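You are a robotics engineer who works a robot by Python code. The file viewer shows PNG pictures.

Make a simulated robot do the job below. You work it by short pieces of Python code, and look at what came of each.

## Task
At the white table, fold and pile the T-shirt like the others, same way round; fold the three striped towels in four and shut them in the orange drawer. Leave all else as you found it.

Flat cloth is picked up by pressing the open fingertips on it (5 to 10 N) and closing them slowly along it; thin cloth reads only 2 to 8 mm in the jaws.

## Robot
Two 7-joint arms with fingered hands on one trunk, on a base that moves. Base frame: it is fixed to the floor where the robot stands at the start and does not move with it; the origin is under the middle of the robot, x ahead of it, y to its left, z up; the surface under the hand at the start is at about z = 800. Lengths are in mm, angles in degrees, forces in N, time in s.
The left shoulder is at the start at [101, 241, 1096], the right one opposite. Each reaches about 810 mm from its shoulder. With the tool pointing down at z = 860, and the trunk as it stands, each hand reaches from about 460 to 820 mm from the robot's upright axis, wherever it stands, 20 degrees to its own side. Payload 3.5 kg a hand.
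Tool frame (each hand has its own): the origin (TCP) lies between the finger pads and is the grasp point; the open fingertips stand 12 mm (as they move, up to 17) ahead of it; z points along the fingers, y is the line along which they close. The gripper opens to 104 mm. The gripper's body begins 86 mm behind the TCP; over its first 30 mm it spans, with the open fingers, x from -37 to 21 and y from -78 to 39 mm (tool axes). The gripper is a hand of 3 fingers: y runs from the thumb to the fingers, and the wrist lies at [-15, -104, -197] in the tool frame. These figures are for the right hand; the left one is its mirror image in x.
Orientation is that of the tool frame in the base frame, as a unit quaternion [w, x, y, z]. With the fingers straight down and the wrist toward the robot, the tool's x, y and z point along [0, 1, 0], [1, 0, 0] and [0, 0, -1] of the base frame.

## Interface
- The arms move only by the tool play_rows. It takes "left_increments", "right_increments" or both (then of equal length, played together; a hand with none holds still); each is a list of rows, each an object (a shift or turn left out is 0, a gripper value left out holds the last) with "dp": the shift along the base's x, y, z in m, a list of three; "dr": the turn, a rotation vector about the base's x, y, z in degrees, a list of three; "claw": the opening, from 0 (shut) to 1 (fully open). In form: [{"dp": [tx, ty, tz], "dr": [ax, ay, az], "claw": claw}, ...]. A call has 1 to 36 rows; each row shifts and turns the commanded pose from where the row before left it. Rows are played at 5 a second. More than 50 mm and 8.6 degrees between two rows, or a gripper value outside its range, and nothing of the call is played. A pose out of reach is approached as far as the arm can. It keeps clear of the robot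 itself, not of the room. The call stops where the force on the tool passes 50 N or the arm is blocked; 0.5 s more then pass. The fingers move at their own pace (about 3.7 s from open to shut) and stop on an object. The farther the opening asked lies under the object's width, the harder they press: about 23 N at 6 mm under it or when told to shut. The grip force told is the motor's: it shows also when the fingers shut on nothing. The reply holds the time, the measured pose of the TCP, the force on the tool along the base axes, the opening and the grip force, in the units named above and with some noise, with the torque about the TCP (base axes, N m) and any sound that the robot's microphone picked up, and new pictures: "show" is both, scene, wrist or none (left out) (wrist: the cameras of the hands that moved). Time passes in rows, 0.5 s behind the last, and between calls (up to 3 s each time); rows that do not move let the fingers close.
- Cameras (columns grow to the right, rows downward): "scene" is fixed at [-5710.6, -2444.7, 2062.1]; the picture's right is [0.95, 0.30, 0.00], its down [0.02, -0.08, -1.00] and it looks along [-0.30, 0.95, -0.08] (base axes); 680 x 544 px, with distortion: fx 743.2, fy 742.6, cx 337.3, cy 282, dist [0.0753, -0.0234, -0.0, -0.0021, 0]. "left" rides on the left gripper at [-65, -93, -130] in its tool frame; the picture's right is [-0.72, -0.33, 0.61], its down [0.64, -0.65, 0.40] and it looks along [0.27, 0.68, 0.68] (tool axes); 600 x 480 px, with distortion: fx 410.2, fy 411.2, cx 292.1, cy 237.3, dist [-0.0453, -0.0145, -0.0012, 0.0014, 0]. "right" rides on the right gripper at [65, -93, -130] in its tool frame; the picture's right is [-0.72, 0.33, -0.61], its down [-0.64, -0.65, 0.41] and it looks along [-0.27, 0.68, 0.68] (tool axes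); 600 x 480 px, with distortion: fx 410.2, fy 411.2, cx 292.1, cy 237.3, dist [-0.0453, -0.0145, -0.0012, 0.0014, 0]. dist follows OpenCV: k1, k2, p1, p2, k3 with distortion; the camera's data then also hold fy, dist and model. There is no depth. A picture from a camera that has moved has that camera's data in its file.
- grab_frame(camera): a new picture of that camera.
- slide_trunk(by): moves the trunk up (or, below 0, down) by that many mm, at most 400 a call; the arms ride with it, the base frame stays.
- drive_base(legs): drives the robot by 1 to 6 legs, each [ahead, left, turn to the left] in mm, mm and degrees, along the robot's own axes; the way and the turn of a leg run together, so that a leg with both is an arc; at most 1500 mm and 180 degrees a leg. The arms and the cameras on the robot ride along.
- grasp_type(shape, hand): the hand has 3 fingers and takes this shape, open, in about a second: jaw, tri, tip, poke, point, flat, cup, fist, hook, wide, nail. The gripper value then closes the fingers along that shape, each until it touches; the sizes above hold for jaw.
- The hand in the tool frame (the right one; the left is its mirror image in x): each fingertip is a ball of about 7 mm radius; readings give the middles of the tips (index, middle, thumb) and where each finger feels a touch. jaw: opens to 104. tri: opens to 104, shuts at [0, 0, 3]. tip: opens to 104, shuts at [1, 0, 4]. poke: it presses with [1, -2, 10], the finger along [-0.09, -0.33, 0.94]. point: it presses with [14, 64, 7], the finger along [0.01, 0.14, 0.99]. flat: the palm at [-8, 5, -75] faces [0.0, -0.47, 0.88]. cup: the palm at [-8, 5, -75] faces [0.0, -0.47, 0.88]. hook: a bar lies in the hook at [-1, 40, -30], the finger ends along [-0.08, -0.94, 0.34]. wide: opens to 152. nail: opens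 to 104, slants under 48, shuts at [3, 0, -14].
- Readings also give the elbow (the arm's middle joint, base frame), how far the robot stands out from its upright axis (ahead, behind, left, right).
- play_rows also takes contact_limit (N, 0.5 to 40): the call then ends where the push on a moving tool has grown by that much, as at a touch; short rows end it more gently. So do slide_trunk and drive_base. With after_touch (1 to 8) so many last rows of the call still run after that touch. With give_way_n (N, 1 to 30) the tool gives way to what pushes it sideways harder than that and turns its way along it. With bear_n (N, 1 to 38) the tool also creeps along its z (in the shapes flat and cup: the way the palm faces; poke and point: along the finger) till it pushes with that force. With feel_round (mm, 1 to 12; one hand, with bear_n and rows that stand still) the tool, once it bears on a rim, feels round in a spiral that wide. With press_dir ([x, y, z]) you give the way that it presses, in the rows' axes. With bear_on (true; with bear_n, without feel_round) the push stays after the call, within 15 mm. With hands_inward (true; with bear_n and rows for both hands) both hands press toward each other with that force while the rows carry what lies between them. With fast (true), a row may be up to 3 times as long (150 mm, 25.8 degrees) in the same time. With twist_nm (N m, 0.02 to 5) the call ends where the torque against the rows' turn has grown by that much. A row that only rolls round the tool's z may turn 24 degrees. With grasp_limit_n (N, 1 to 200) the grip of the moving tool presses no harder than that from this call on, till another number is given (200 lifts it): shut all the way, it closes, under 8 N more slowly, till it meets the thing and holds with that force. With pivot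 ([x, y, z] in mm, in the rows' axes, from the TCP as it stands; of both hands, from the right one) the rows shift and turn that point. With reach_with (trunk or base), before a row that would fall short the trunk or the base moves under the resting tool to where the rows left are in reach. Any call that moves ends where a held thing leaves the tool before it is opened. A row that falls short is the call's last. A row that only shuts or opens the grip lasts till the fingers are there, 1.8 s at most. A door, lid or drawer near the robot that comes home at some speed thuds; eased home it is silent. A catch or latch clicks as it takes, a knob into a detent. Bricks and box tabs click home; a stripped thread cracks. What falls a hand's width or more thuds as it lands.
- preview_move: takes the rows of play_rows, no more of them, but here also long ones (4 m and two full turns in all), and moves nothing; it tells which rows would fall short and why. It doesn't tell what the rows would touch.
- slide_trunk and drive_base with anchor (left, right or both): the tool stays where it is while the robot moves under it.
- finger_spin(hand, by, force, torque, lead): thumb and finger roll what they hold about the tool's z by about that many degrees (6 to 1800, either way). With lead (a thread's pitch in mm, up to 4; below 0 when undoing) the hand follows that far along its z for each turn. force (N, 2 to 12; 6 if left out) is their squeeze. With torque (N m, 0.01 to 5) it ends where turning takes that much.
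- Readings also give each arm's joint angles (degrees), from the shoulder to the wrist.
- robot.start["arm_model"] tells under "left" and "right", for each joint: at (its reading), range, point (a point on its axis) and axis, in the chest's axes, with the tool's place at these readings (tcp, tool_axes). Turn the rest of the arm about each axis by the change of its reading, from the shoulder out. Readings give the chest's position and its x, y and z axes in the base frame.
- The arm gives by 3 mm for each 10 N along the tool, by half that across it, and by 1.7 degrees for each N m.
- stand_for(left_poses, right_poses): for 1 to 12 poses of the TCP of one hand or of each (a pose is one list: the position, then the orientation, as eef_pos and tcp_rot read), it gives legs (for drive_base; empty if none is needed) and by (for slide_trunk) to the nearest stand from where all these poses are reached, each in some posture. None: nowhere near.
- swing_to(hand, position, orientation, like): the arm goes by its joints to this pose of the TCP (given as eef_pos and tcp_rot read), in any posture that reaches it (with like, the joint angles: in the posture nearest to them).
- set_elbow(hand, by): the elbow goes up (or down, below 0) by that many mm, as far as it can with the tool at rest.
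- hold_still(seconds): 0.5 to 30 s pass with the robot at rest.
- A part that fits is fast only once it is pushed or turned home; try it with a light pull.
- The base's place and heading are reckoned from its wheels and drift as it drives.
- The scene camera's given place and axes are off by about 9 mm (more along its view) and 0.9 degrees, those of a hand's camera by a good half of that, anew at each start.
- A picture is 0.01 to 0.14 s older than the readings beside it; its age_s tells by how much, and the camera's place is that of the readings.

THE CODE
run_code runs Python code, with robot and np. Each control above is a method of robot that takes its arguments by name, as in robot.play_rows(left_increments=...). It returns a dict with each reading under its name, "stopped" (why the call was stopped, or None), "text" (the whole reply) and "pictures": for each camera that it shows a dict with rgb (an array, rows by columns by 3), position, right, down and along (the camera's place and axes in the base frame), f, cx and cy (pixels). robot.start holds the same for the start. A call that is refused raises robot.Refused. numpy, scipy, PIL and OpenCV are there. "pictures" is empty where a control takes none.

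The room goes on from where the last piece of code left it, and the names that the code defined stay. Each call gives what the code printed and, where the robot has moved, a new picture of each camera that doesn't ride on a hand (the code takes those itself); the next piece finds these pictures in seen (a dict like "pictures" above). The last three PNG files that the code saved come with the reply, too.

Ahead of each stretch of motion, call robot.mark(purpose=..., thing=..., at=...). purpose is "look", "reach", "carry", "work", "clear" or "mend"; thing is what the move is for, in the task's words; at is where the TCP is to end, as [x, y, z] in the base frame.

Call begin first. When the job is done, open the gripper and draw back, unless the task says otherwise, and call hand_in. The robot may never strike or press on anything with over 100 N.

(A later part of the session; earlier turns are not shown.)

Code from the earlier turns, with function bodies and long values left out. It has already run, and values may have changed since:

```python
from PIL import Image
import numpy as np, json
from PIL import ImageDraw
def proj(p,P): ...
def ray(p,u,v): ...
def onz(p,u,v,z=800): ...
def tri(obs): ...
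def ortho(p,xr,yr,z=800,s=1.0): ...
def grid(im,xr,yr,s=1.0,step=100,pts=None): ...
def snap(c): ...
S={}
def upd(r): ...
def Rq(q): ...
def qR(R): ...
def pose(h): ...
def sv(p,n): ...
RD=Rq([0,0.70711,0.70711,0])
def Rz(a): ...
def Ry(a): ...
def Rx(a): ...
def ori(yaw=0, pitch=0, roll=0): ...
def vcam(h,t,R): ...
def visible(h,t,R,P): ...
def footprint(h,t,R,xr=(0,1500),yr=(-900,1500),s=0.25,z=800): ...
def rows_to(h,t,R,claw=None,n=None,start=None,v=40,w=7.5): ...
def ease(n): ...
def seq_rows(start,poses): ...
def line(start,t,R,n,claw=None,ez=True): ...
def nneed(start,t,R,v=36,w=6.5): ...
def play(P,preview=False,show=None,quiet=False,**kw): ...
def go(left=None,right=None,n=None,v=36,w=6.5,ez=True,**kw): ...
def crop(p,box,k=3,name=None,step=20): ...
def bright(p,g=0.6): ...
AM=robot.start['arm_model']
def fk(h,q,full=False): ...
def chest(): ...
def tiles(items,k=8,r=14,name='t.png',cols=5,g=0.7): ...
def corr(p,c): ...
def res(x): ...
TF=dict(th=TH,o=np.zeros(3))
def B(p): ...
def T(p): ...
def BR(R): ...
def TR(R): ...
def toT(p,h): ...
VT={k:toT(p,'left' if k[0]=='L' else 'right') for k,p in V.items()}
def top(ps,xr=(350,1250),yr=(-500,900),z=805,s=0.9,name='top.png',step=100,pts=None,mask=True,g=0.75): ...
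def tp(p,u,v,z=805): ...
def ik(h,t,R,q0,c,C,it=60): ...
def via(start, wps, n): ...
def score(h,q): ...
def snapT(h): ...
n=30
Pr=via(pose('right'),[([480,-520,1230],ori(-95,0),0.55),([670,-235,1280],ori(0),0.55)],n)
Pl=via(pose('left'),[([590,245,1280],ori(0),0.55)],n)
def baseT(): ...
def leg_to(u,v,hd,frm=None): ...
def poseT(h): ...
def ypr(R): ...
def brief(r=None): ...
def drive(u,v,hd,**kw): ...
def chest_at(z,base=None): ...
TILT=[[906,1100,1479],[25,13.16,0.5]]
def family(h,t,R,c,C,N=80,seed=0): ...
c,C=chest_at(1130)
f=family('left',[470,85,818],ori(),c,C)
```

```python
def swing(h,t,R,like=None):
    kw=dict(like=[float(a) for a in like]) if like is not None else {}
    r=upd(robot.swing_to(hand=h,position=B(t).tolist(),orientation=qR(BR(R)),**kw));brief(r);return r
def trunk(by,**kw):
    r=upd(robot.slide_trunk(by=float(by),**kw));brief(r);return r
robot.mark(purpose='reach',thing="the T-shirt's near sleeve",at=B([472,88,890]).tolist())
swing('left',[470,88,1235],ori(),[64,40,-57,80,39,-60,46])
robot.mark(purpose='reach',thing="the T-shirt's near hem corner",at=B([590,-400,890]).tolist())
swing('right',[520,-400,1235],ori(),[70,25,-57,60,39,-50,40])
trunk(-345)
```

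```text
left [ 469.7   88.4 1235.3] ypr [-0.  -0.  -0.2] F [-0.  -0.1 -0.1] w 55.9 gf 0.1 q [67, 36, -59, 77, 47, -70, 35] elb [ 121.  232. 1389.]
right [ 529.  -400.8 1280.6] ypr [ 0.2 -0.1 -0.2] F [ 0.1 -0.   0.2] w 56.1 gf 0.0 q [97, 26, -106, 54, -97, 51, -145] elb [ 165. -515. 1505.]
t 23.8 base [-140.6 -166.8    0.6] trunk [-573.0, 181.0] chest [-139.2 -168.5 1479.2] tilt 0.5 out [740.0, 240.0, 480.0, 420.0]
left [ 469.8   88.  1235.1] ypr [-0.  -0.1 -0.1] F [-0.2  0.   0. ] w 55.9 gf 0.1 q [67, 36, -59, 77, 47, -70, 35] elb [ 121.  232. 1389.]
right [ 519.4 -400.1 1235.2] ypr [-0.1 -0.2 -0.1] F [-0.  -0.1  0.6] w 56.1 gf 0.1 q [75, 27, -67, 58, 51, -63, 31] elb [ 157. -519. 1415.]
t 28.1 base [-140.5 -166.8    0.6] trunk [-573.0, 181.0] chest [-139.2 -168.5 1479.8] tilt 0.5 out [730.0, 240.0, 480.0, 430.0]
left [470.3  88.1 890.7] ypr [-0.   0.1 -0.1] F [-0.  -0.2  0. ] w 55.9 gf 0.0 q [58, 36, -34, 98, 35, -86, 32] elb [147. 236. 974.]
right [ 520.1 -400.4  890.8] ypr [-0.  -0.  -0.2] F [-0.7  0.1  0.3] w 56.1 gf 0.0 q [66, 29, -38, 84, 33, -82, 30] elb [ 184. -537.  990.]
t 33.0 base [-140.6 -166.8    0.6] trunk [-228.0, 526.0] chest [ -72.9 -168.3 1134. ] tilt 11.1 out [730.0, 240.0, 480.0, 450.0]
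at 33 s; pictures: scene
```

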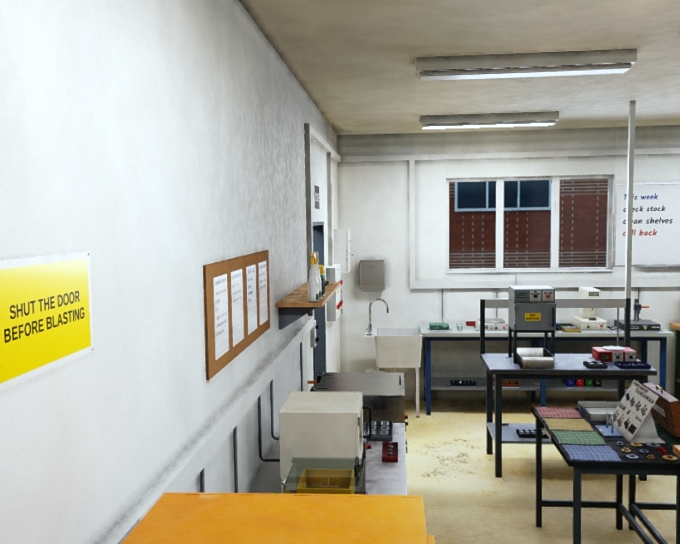

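```python
TILT=[[906,1100,1134,1315,1479],[25,13.16,11.1,0.5,0.5]]
def playT(P,**kw):
    return play({h:[(B(q[0]),BR(q[1]),q[2] if len(q)>2 else None) for q in p] for h,p in P.items()},**kw)
def goT(left=None,right=None,n=None,v=36,w=6.5,ez=True,**kw):
    Tg={h:a for h,a in(('left',left),('right',right)) if a is not None}
    if n is None:n=max(nneed(poseT(h),a[0],a[1],v,w) for h,a in Tg.items())
    return playT({h:line(poseT(h),a[0],a[1],n,a[2] if len(a)>2 else None,ez) for h,a in Tg.items()},**kw)
def mark(purpose,thing,at): robot.mark(purpose=purpose,thing=thing,at=[float(a) for a in B(at)])
def tips(h):
    t,R=poseT(h);return t+R.apply(np.array(S[h+'_fingertips']))
def look(name='lr.png',g=0.7,hs=('left','right'),pts=None):
    global PL,PR
    ims=[]
    for h in hs:
        p=snapT(h);p['pose']=poseT(h);p['w']=S[h+'_gripper_width']
        if h=='left':PL=p
        else:PR=p
        HIST.append(p)
        I=Image.fromarray(bright(p,g)['rgb']);D=ImageDraw.Draw(I)
        if pts is not None:
            for q in pts:
                u,v=proj(p,np.array(q,float));D.ellipse([u-3,v-3,u+3,v+3],outline='red')
        D.text((3,3),f'{h} #{len(HIST)-1}',fill='red')
        ims.append(np.array(I))
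    Image.fromarray(np.hstack(ims)).save(name)
HIST=[]
mark('reach',"the T-shirt's near sleeve and hem corner",[599,-403,826])
goT(left=([478,94,828],ori()),right=([599,-403,828],ori(),0.44),n=5,v=25)
tp_=np.vstack([tips('left'),tips('right')]);print(tp_)
look(pts=np.vstack([tp_,np.c_[tp_[:,:2],np.full(6,805)]]))
```

```text
left [477.6  93.9 827.1] ypr [-0.   0.1 -0.1] F [-0.3 -0.4  0.2] w 55.9 gf 0.1 q [52, 35, -35, 93, 32, -77, 31] elb [132. 232. 953.]
right [ 598.2 -402.8  827.8] ypr [-0. -0.  0.] F [-0.6 -0.1  0.1] w 44.5 gf 0.2 q [73, 16, -40, 46, 32, -61, 17] elb [ 220. -472. 1013.]
t 34.4 base [-140.6 -166.8    0.6] trunk [-228.0, 526.0] chest [ -73.  -168.3 1133.9] tilt 11.1 out [800.0, 240.0, 480.0, 380.0]
   left joints allow a turn about the tool's z of [90.0, -110.0]
   right joints allow a turn about the tool's z of [40.0, -30.0]
[[ 514.    87.9  823.2]
 [ 513.2  104.4  823.4]
 [ 441.4   93.2  823.9]
 [ 627.9 -397.3  823.7]
 [ 628.4 -414.6  823.6]
 [ 567.9 -402.8  824.1]]
at 34 s; pictures: scene, lr.png
```

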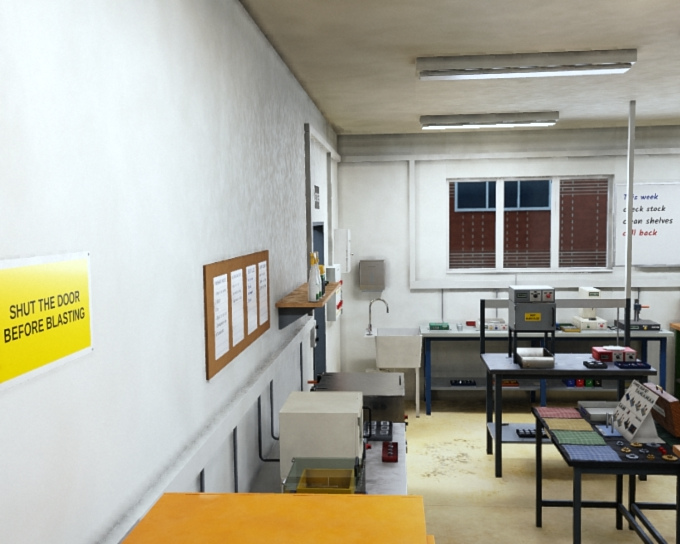

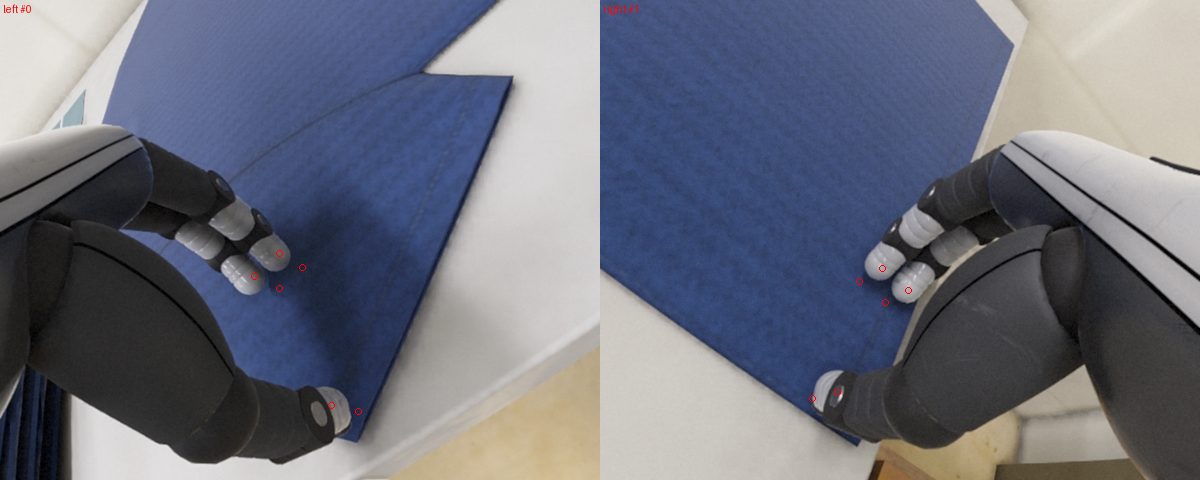

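```python
def claw_now(h): return (S[h+'_gripper_width']+1)/104
def pinch(hs,bear=7,n0=8,nc=8,n1=2,c0=None):
    args={}
    for h in hs:
        c=claw_now(h) if c0 is None else c0[h]
        args[h+'_increments']=[{} for i in range(n0)]+[dict(claw=float(c*(1-(i+1)/nc))) for i in range(nc)]+[dict(claw=0.0) for i in range(n1)]
    r=upd(robot.play_rows(**args,bear_n=bear));brief(r);return r
r=pinch(['left','right'])
print(S['left_fingertips'],S['right_fingertips'])
look()
```

```text
left [478.1  94.4 811.4] ypr [ 0.1  0.6 -0.2] F [0.6 1.5 8.4] w 9.7 gf 23.1 q [51, 34, -36, 92, 30, -74, 31] elb [128. 230. 946.]
right [ 599.1 -402.9  811.9] ypr [-0.1  0.5  0.1] F [-0.5 -0.7  7.2] w 8.6 gf 22.8 q [72, 15, -40, 44, 31, -58, 17] elb [ 219. -468. 1008.]
t 40.6 base [-140.5 -166.8    0.6] trunk [-228.0, 526.0] chest [ -74.2 -168.3 1134. ] tilt 11.0 out [790.0, 240.0, 480.0, 370.0]
   left_mean force [0.33, -0.08, 5.55]
   right_mean force [0.08, -0.14, 5.49]
   left joints allow a turn about the tool's z of [90.0, -110.0]
   right joints allow a turn about the tool's z of [40.0, -20.0]
[[-8.3, 9.7, 2.8], [10.5, 7.8, 2.4], [-2.2, -4.5, -0.4]] [[7.0, 10.5, 3.3], [-11.2, 9.1, 3.1], [1.4, -3.4, 0.0]]
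at 41 s; pictures: scene, lr.png
```

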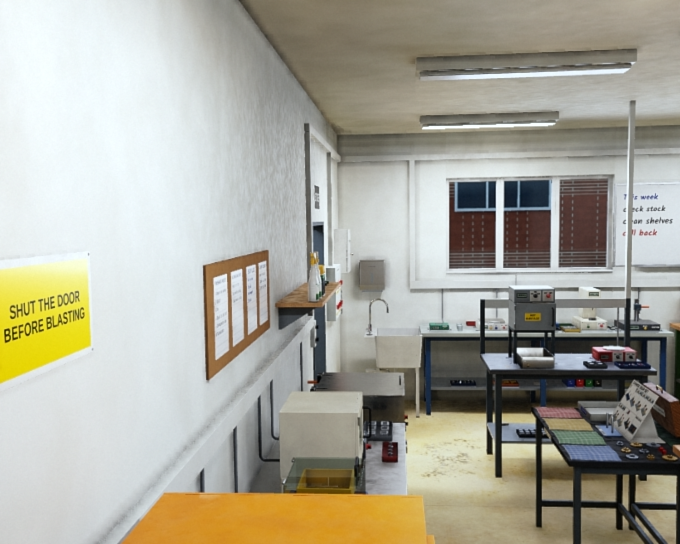

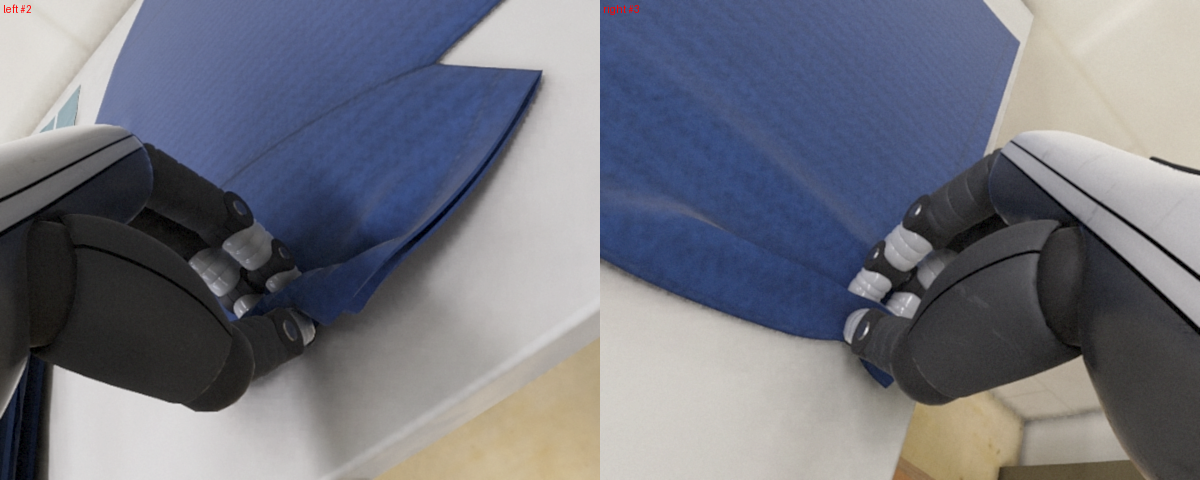

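```python
def viaT(h,wps,n): return via(poseT(h),wps,n)
Pl=viaT('left',[([455,94,828],ori(),0),([390,94,834],ori(),0),([311,94,836],ori(),0)],11)
Pr=viaT('right',[([576,-403,826],ori(),0),([510,-403,830],ori(),0),([426,-403,830],ori(),0)],11)
playT({'left':Pl,'right':Pr},preview=True)
mark('work',"the T-shirt: draw it into reach",[311,94,836])
playT({'left':Pl,'right':Pr})
look()
top([PL,PR],xr=(300,1250),yr=(-500,400),z=804,s=1)
```

```text
every row is in reach
left fingertips at the last pose, as now bent (base frame): [[293.0, 155.0, 829.0], [287.0, 172.0, 830.0], [278.0, 158.0, 832.0]]
right fingertips at the last pose, as now bent (base frame): [[513.0, -288.0, 822.0], [516.0, -306.0, 822.0], [500.0, -297.0, 825.0]]
left [310.6  93.8 831.8] ypr [ 0.1 -0.8  0.3] F [ 0.6 -0.1 -0.3] w 4.0 gf 22.5 q [28, 52, -27, 133, 31, -86, 48] elb [ 24. 303. 951.]
right [ 425.3 -402.6  825.4] ypr [-0.  -0.3 -0.1] F [ 0.2 -0.4 -0.1] w 5.9 gf 23.1 q [46, 38, -36, 108, 29, -83, 40] elb [ 110. -580.  941.]
t 43.3 base [-140.5 -166.8    0.6] trunk [-228.0, 526.0] chest [ -72.8 -168.3 1134.2] tilt 11.1 out [620.0, 240.0, 550.0, 490.0]
   left joints allow a turn about the tool's z of [230.0, -40.0]
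   right joints allow a turn about the tool's z of [50.0, -140.0]
at 44 s; pictures: scene, lr.png, top.png
```

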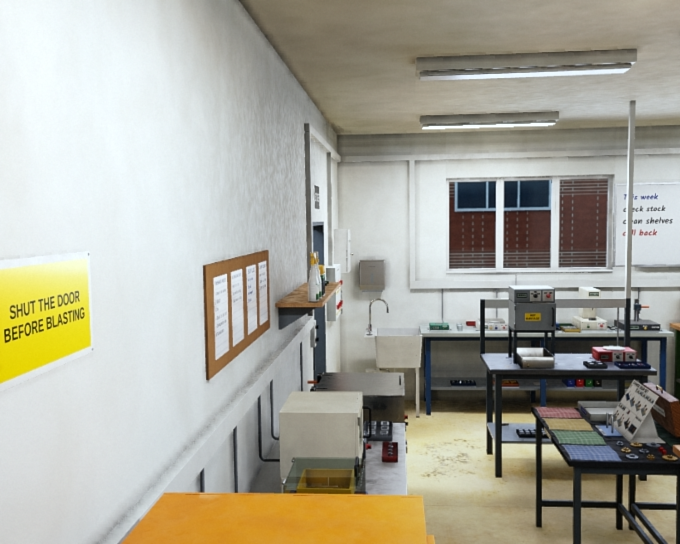

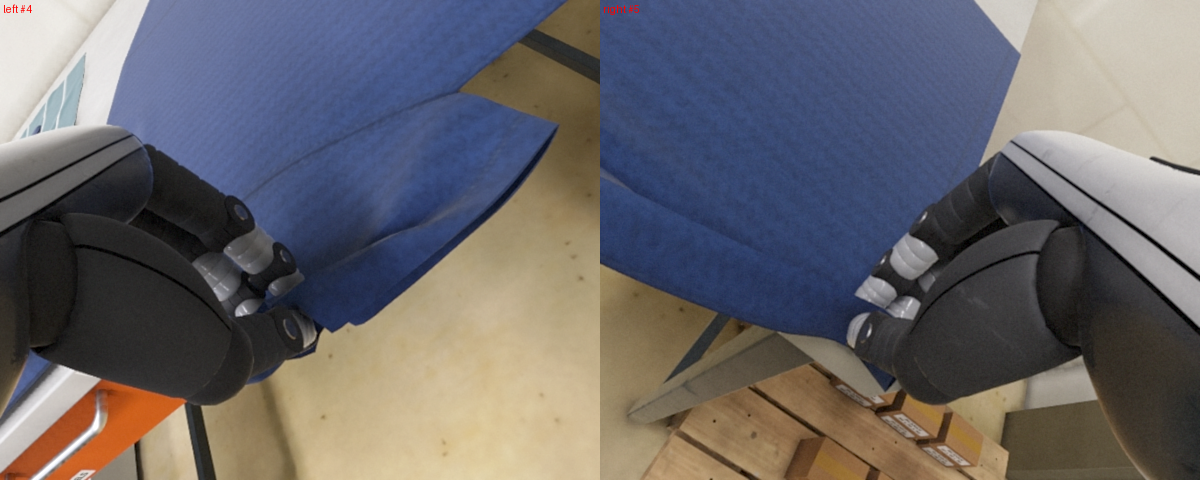

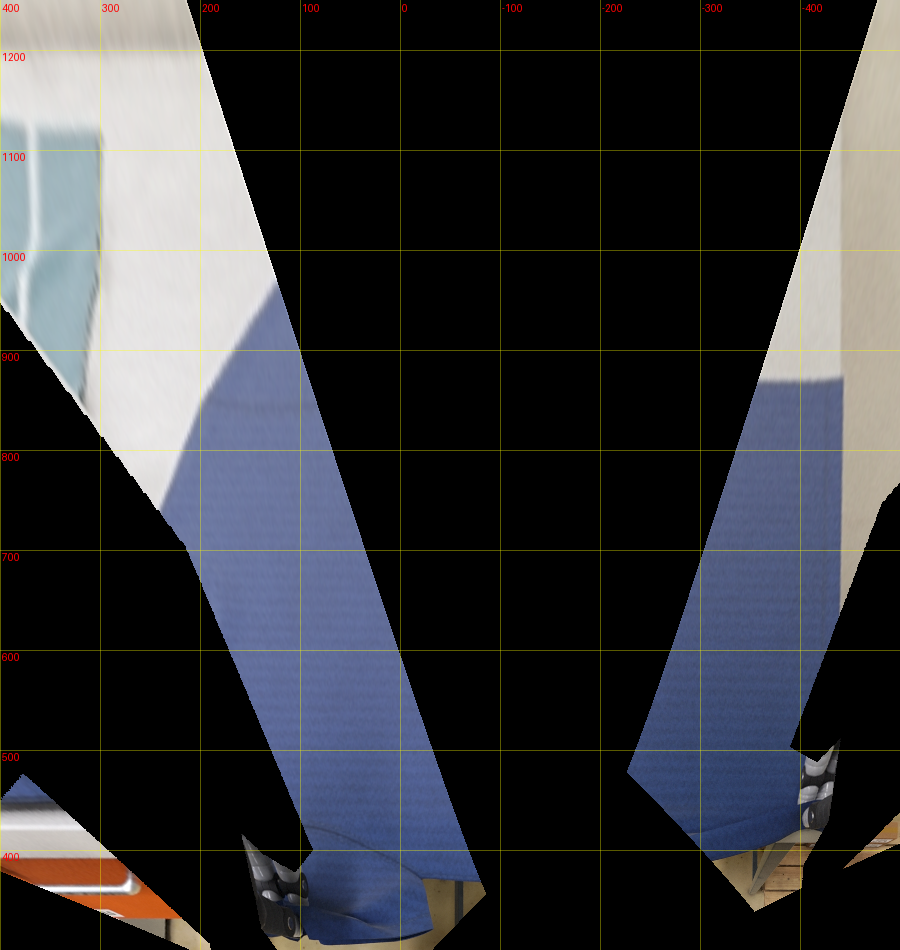

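```python
crop(bright(PL,0.55),(0,300,300,480),4,'a.png');crop(bright(PR,0.55),(0,270,300,480),4,'b.png')
for z in(0,150,300):
    print(z,[onz(PL,*a,z).round() for a in[(530,38),(599,70),(193,405),(205,478)]],[onz(PR,*a,z).round() for a in[(122,318),(72,378),(30,415)]])
```

```text
0 [array([1115., -507.,    0.]), array([ 883., -512.,    0.]), array([871., 991.,   0.]), array([ 639., 1002.,    0.])] [array([ 718., -434.,    0.]), array([ 553., -426.,    0.]), array([ 457., -405.,    0.])]
150 [array([ 975., -423.,  150.]), array([ 779., -427.,  150.]), array([770., 840., 150.]), array([574., 849., 150.])] [array([ 659., -419.,  150.]), array([ 520., -413.,  150.]), array([ 438., -395.,  150.])]
300 [array([ 835., -339.,  300.]), array([ 676., -343.,  300.]), array([668., 689., 300.]), array([509., 697., 300.])] [array([ 599., -404.,  300.]), array([ 486., -399.,  300.]), array([ 420., -384.,  300.])]
at 44 s; pictures: a.png, b.png
```

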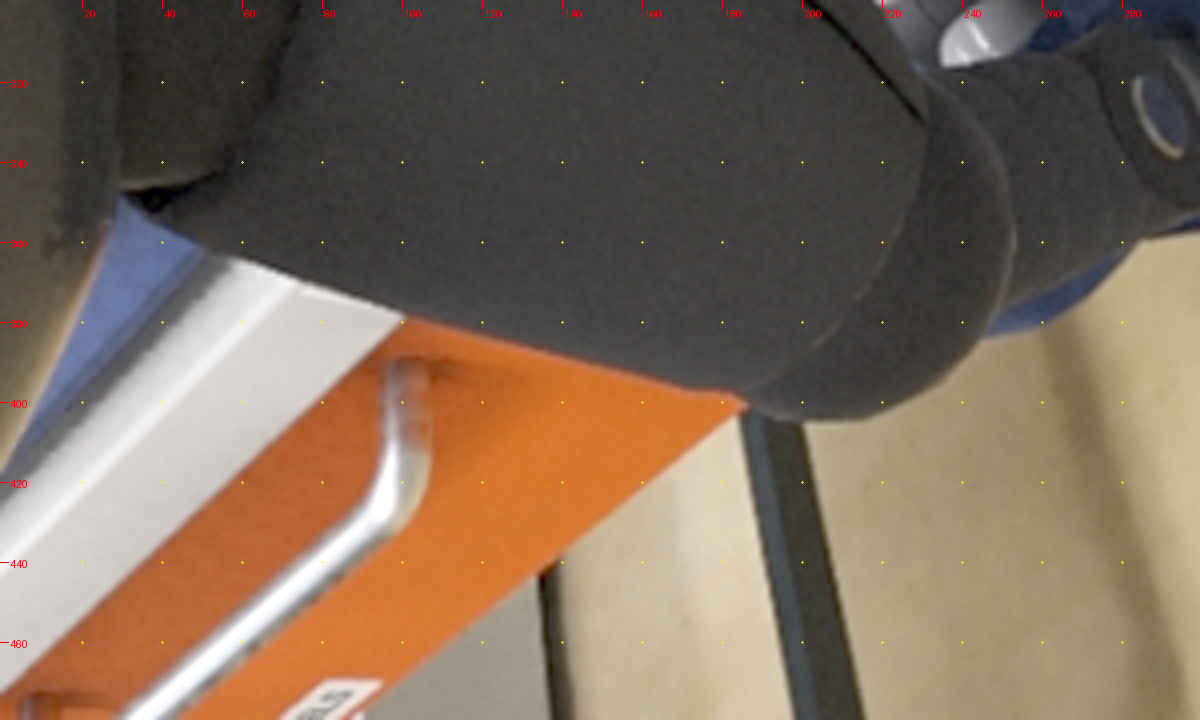

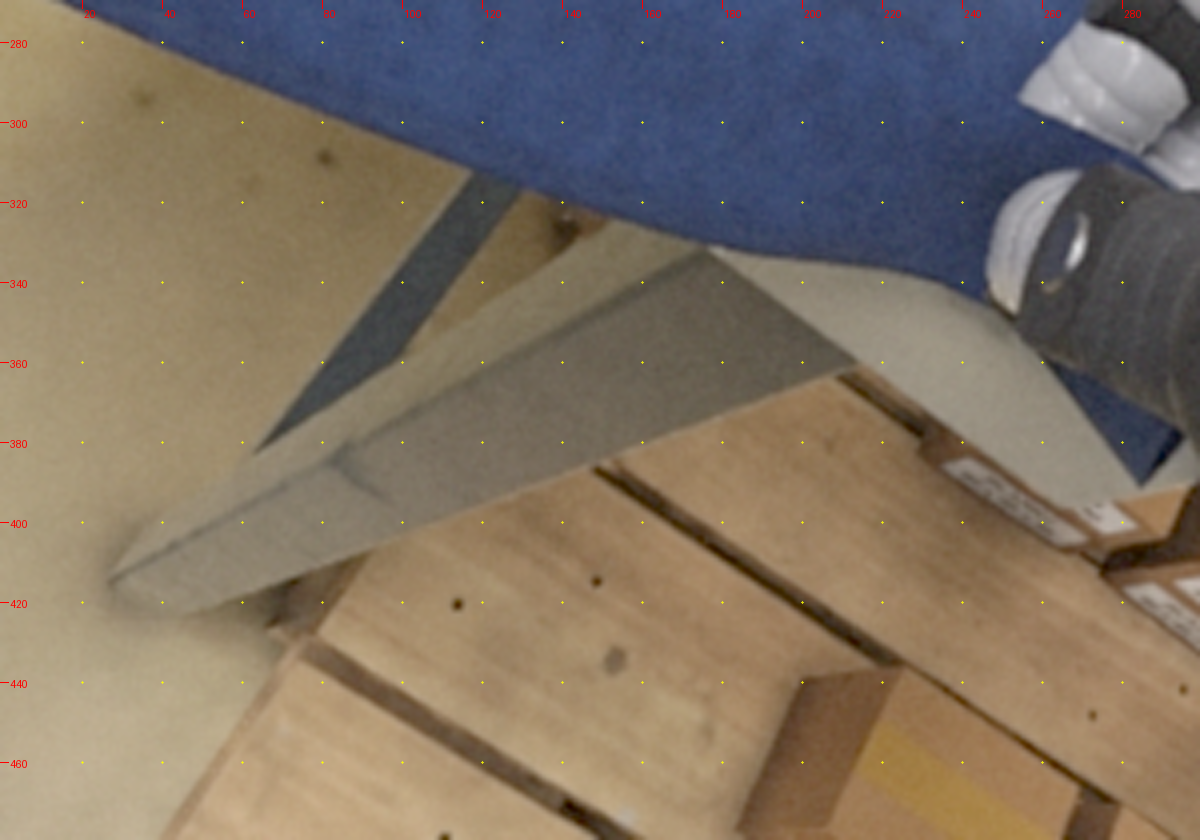

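```python
mark('work',"the T-shirt: fold the near side in",[672,94,836])
Pl=viaT('left',[([362,94,928],ori(),0),([500,94,992],ori(),0)],10)
Pr=viaT('right',[([445,-403,868],ori(),0),([498,-403,898],ori(),0)],10)
playT({'left':Pl,'right':Pr},quiet=True)
drive(-25,-167,0.6,anchor='both')
look('lr1.png')
```

```text
left [499.9  94.7 991.9] ypr [-0.   0.2  0.1] F [-0.  -0.5 -0.3] w 4.0 gf 23.2 q [62, 43, -26, 120, 47, -107, 40] elb [ 257.  268. 1005.]
right [ 497.7 -402.7  897.9] ypr [-0.  -0.3  0.4] F [0.  0.1 0.1] w 5.9 gf 23.5 q [49, 42, -31, 122, 36, -96, 44] elb [ 228. -599.  961.]
t 49.8 base [ -25.1 -171.3    0.2] trunk [-228.0, 527.0] chest [  42.9 -168.  1133.6] tilt 11.1 out [580.0, 240.0, 510.0, 510.0]
at 50 s; pictures: scene, lr1.png
```

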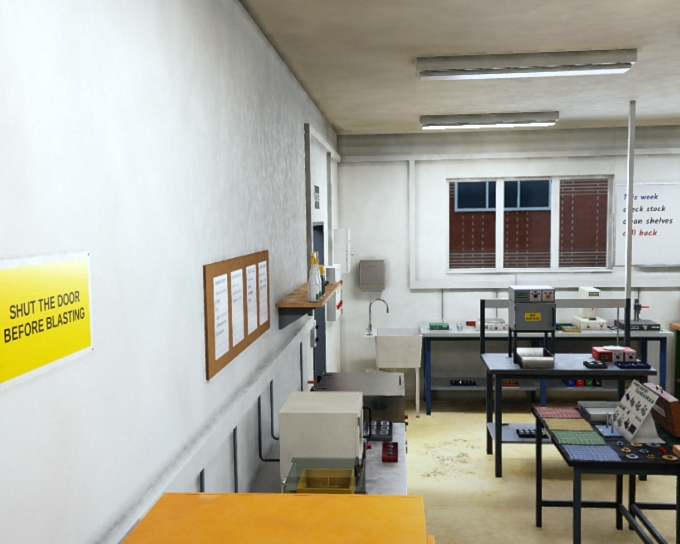

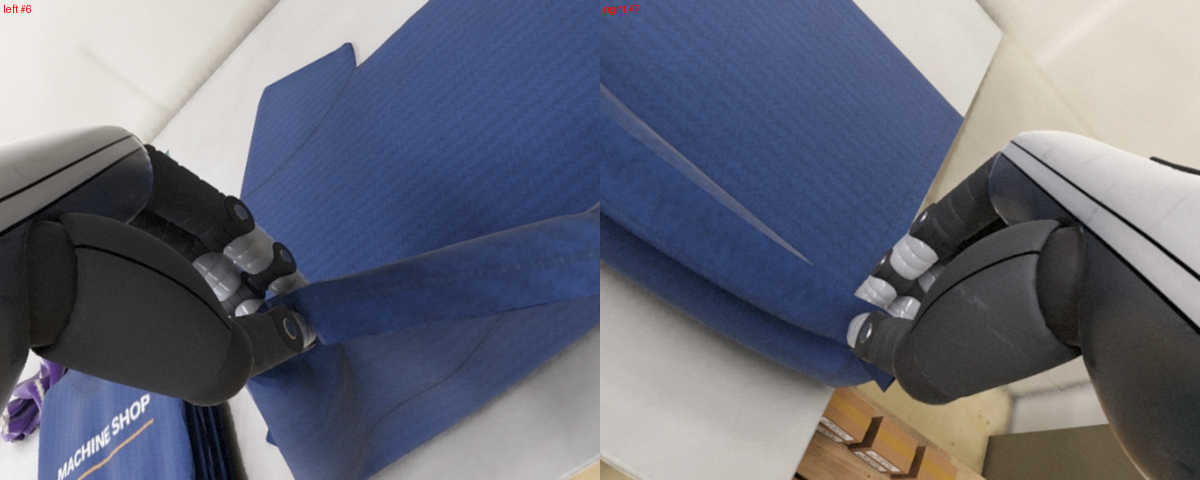

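```python
Pl=viaT('left',[([605,94,932],ori(),0),([676,94,838],ori(),0)],10)
Pr=viaT('right',[([532,-403,872],ori(),0),([548,-403,836],ori(),0)],10)
playT({'left':Pl,'right':Pr})
look(g=0.55)
top([PL,PR],xr=(400,1050),yr=(-500,400),z=810,s=1.2,g=0.55,step=50)
```

```text
left [676.6  93.8 838.2] ypr [-0.   0.1  0.2] F [-0.3 -0.7  0.1] w 4.0 gf 23.7 q [67, 25, -39, 65, 33, -69, 21] elb [306. 184. 989.]
right [ 548.6 -403.   835.5] ypr [-0.  -0.  -0.2] F [-0.4  0.3  0.2] w 5.9 gf 23.1 q [48, 38, -36, 107, 30, -84, 39] elb [ 233. -578.  944.]
t 52.6 base [ -24.9 -171.4    0.2] trunk [-228.0, 527.0] chest [  43.3 -168.  1133.7] tilt 11.1 out [750.0, 240.0, 430.0, 490.0]
   left joints allow a turn about the tool's z of [50.0, -70.0]
   right joints allow a turn about the tool's z of [50.0, -130.0]
at 53 s; pictures: scene, lr.png, top.png
```

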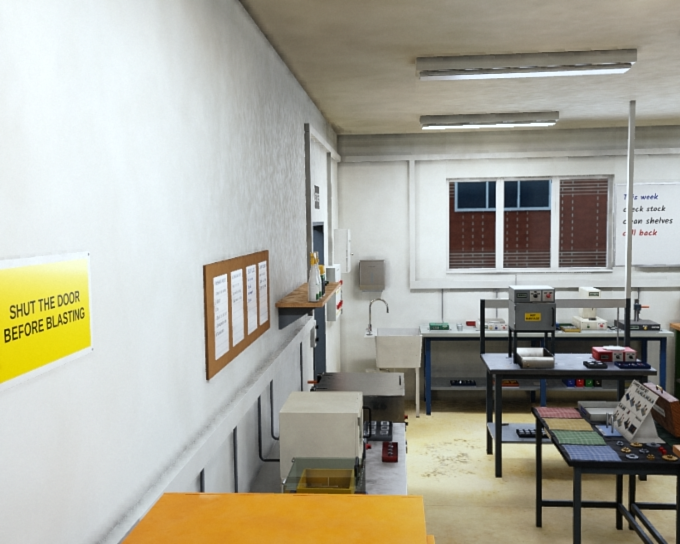

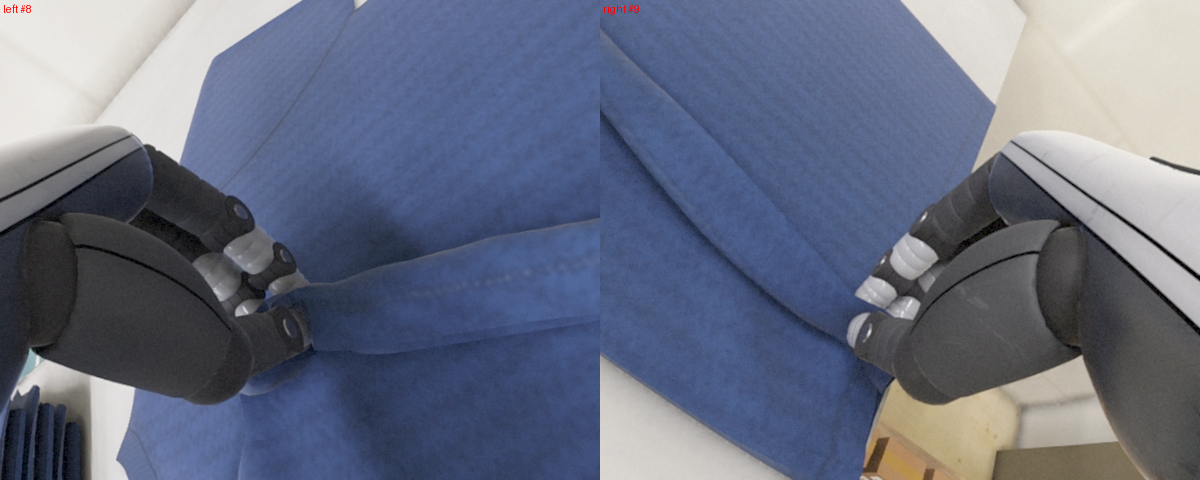

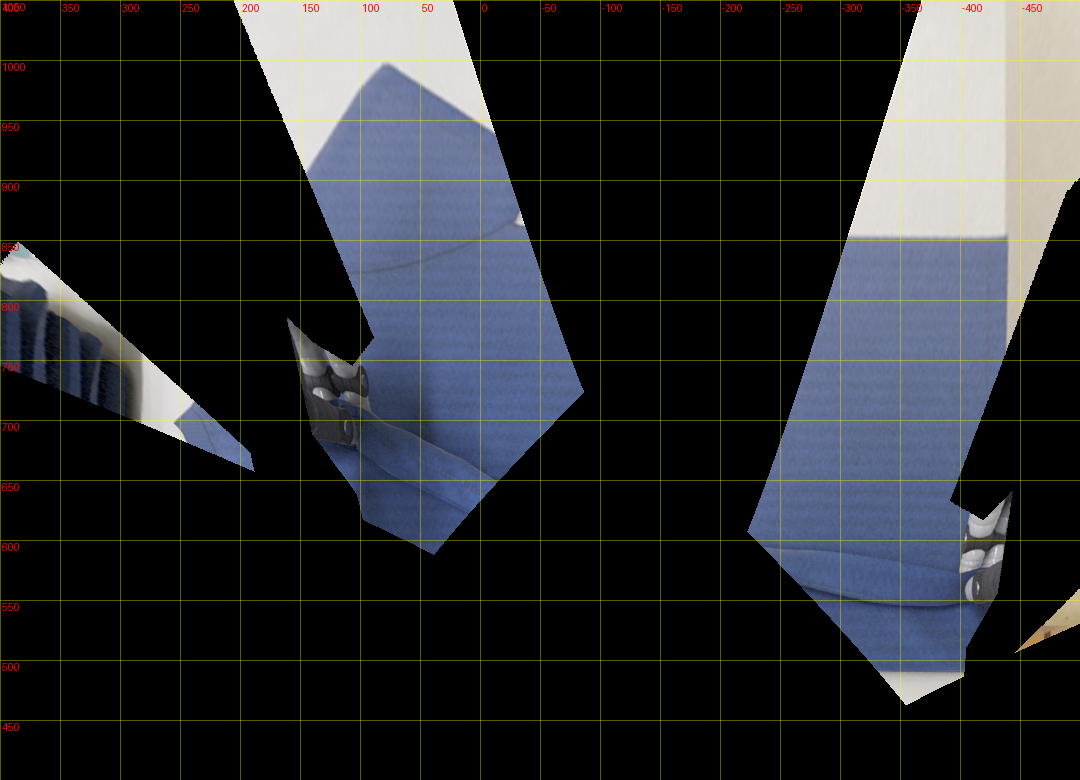

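```python
Pl=line(poseT('left'),[662,94,832],ori(),3,0)+[(np.array([662,94,832.]),ori(),0.4)]*5
Pr=line(poseT('right'),[532,-403,830],ori(),3,0)+[(np.array([532,-403,830.]),ori(),0.4)]*5
playT({'left':Pl,'right':Pr})
look(g=0.55)
top([PL,PR],xr=(400,1050),yr=(-500,400),z=810,s=1.2,g=0.55,step=50)
```

```text
left [661.6  93.8 831.7] ypr [-0.  -0.1 -0.4] F [-0.1 -0.3  0.4] w 41.8 gf 0.1 q [64, 27, -38, 70, 33, -70, 23] elb [295. 194. 979.]
right [ 531.4 -403.   830.6] ypr [-0.   0.2 -0. ] F [0.5 0.2 0.1] w 43.0 gf 0.1 q [45, 39, -35, 111, 29, -84, 40] elb [ 221. -585.  940.]
t 55.5 base [ -24.9 -171.4    0.2] trunk [-228.0, 527.0] chest [  43.2 -168.  1133.7] tilt 11.1 out [750.0, 240.0, 440.0, 490.0]
   left_mean force [0.33, -0.19, 0.58]
   right_mean force [0.32, 0.29, 0.32]
   left joints allow a turn about the tool's z of [60.0, -80.0]
   right joints allow a turn about the tool's z of [50.0, -190.0]
at 56 s; pictures: scene, lr.png, top.png
```

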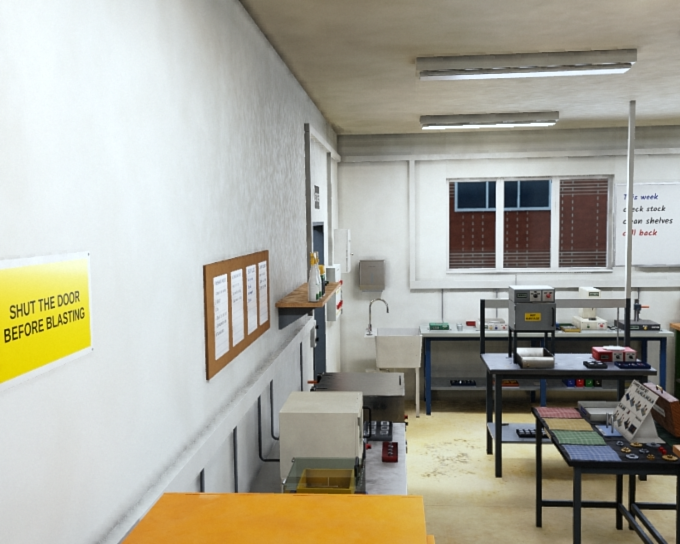

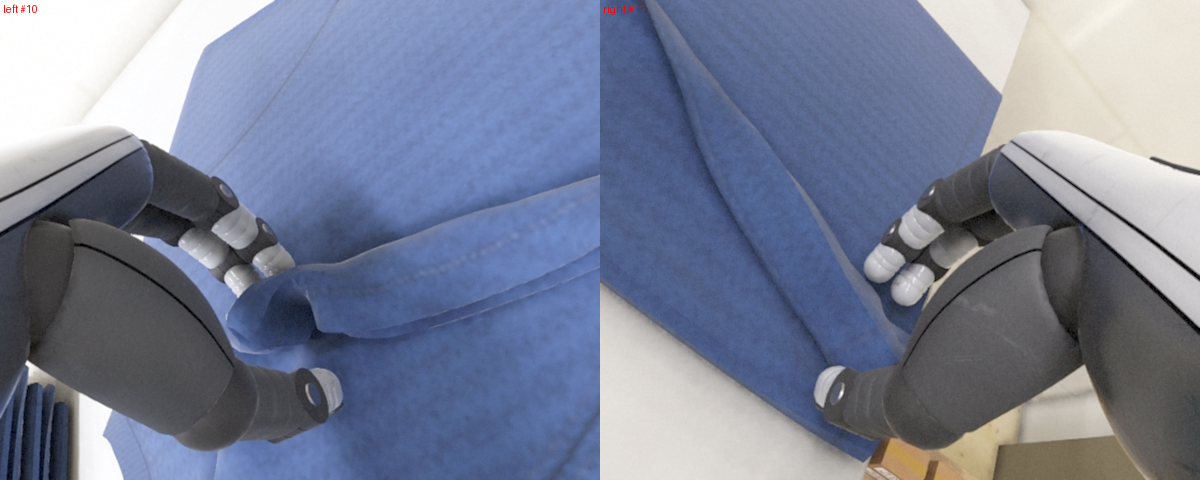

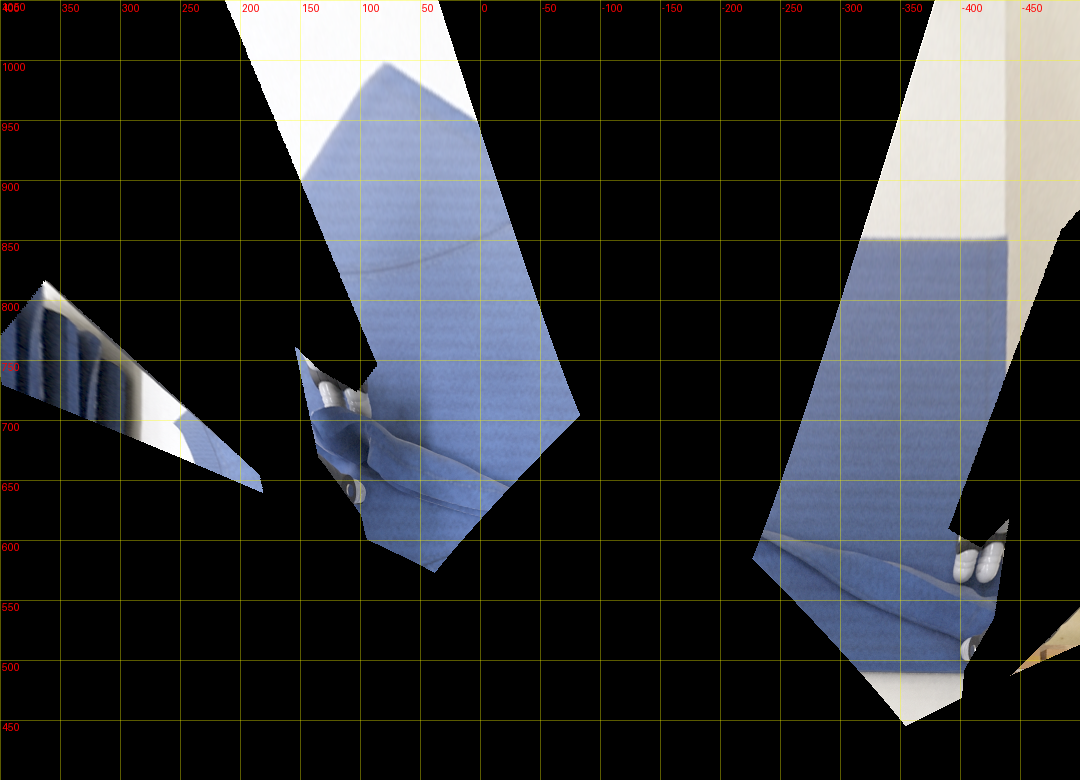

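```python
def tcp_for(h,tip,R,idx=2,local=None):
    l=np.array(S[h+'_fingertips'][idx]) if local is None else np.array(local)
    return np.array(tip,float)-R.apply(l)
Rs=ori(0,14)
def sweep(h,p0,p1,R,n=7,idx=2):
    a=tcp_for(h,p0,R,idx);b=tcp_for(h,p1,R,idx)
    return line(poseT(h),a,R,3,None,False)+line((a,R),b,R,n,None,False)
Pl=sweep('left',[630,90,823.5],[728,48,823.5],Rs)
Pr=sweep('right',[502,-403,823.5],[600,-403,823.5],Rs)
Pl+=line(Pl[-1],[720,70,930],ori(0,5),4);Pr+=line(Pr[-1],[600,-370,930],ori(0,5),4)
playT({'left':Pl,'right':Pr},preview=True)
mark('work',"the T-shirt: brush the flap's edge flat",[720,70,930])
playT({'left':Pl,'right':Pr},contact_limit=5)
look(g=0.55)
```

```text
every row is in reach
left fingertips at the last pose, as now bent (base frame): [[715.0, 230.0, 929.0], [711.0, 247.0, 929.0], [658.0, 223.0, 925.0]]
right fingertips at the last pose, as now bent (base frame): [[694.0, -215.0, 928.0], [697.0, -231.0, 928.0], [640.0, -233.0, 925.0]]
left [719.5  70.2 929.8] ypr [-0.1  5.1  0.1] F [-0.3 -0.7 -0.4] w 41.8 gf 0.0 q [78, 19, -38, 57, 32, -71, 19] elb [ 338.  155. 1038.]
right [ 599.6 -370.5  930.3] ypr [-0.1  4.7  0.1] F [-0.  -0.1 -0.3] w 43.0 gf 0.1 q [63, 29, -36, 100, 29, -91, 37] elb [ 292. -540.  980.]
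t 65.1 base [ -24.9 -171.4    0.2] trunk [-228.0, 527.0] chest [  43.1 -168.1 1134. ] tilt 11.1 out [810.0, 240.0, 400.0, 450.0]
   left joints allow a turn about the tool's z of [40.0, -60.0]
   right joints allow a turn about the tool's z of [50.0, -110.0]
at 65 s; pictures: scene, lr.png
```

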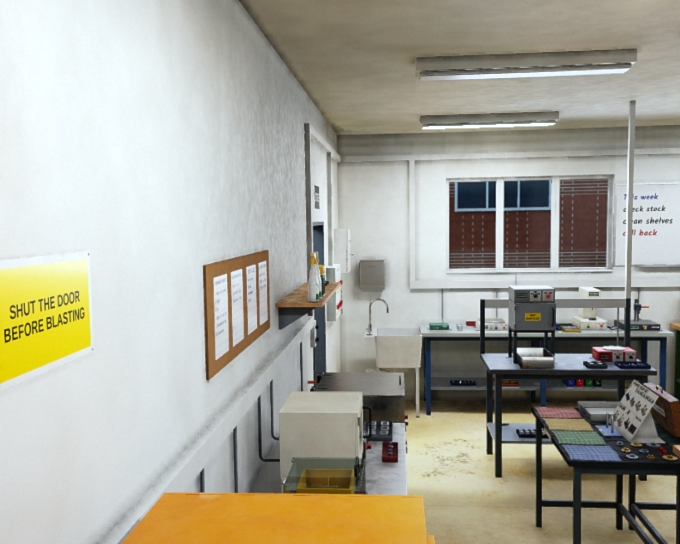

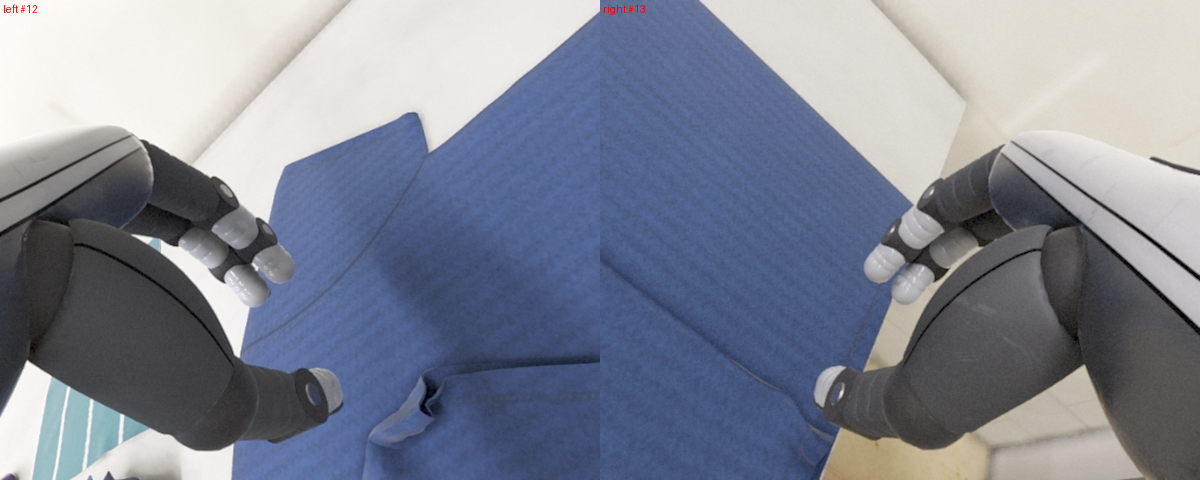

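```python
def seen_map(items,xr=(400,1050),yr=(-500,400),step=40,z=805):
    xs=np.arange(xr[1],xr[0],-step);ys=np.arange(yr[1],yr[0],-step/2);Yg,Xg=np.meshgrid(ys,xs);P=np.stack([Xg,Yg,0*Xg+z],-1)
    ok=sum((i+1)*visible(h,t,R,P) for i,(h,t,R) in enumerate(items))
    print('\n'.join(f'{x:5.0f} '+''.join('.LRB'[a] for a in row) for x,row in zip(xs,ok)))
A=[('left',[520,190,1100],ori(0,-8)),('right',[520,-380,1100],ori(0,-8))]
seen_map(A)
goT(left=(A[0][1],A[0][2]),right=(A[1][1],A[1][2]),preview=True)
```

```text
1050 ..LLLLLLLLLLLLLLLLLLL........RRRRRRRRRRRRRRRR
 1010 ...LLLLLLLLLLLLLLLLLLL......RRRRRRRRRRRRRRRRR
  970 ....LLLLLLLLLLLLLLLLLLL....RRRRRRRRRRRRRRRRRR
  930 .....LLLLLLLLLLLLLLLLLLL..RRRRRRRRRRRRRRRRRRR
  890 ......LLLLLLLLLLLLLLLLLLLRRRRRRRRRRRRRRRRRRR.
  850 .......LLLLLLLLLLLLLLLLLBBRRRRRRRRRRRRRRRRR..
  810 LL...LLLLLLLLLLLLLLLLLLBBBBRRRRRRRRRRRRRRRR..
  770 LLLLLLLLLLLLLLLLLLLLLLBBBBBBRRRRRRRRRRRRRRRRR
  730 LLLLLLLLLLLLLLLLLLLLLLLBBBBBRRRRRRRRRRRRRRRRR
  690 LLLLLLLLLLLLLLLLLLLLLLLLLBRRRRRRRRRRRRRRRRRRR
  650 LLLLLLLLLLLLLLLLLLLLLLLL...RRRRRRRRRRRRRRRRRR
  610 .LLLLLLLLLLLLLLLLLLLLLL......RRRRRRRRRRRRRRRR
  570 ...LLLLLLLLLLLLLLLLLL..........RRRRRRRRRRRRRR
  530 ....LLLLLLLLLLLLLLL.............RRRRRRRRRRRRR
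  490 ....LLLLLLLLLLLLL.................RRRRRRRRRRR
  450 .......LLLLLLLL.....................RRRRRRRR.
  410 ...........LLL........................RR.....
every row is in reach
left fingertips at the last pose, as now bent (base frame): [[492.0, 302.0, 1093.0], [488.0, 318.0, 1093.0], [436.0, 295.0, 1101.0]]
right fingertips at the last pose, as now bent (base frame): [[617.0, -242.0, 1092.0], [621.0, -258.0, 1092.0], [564.0, -260.0, 1101.0]]
at 65 s; pictures: scene
```

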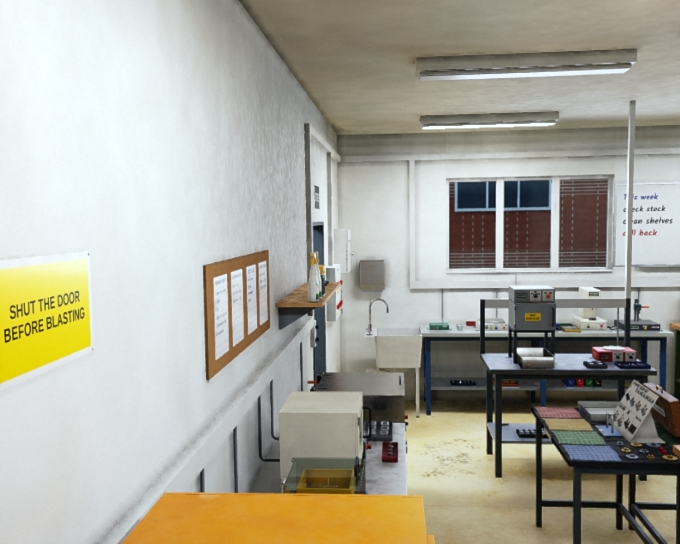

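```python
mark('clear',"the T-shirt",[520,170,1090])
goT(left=([520,170,1090],ori(0,-8)),right=([520,-360,1090],ori(0,-8)))
look(g=0.55)
top([PL,PR],xr=(400,1050),yr=(-500,400),z=808,s=1.4,g=0.55,step=50)
```

```text
left [ 520.1  170.2 1089.9] ypr [ 0.2 -7.9  0. ] F [0.3 0.1 0.5] w 41.6 gf 0.1 q [90, 51, -39, 96, 67, -108, 30] elb [ 267.  296. 1113.]
right [ 520.5 -360.3 1089.7] ypr [-0.  -7.9  0.2] F [-0.  -0.1  0.1] w 43.0 gf 0.1 q [96, 34, -48, 100, 64, -113, 50] elb [ 326. -559. 1123.]
t 67.2 base [ -24.9 -171.4    0.2] trunk [-228.0, 527.0] chest [  43.7 -168.  1133. ] tilt 11.2 out [620.0, 240.0, 540.0, 470.0]
   left joints allow a turn about the tool's z of [90.0, -110.0]
   right joints allow a turn about the tool's z of [110.0, -110.0]
at 67 s; pictures: scene, lr.png, top.png
```

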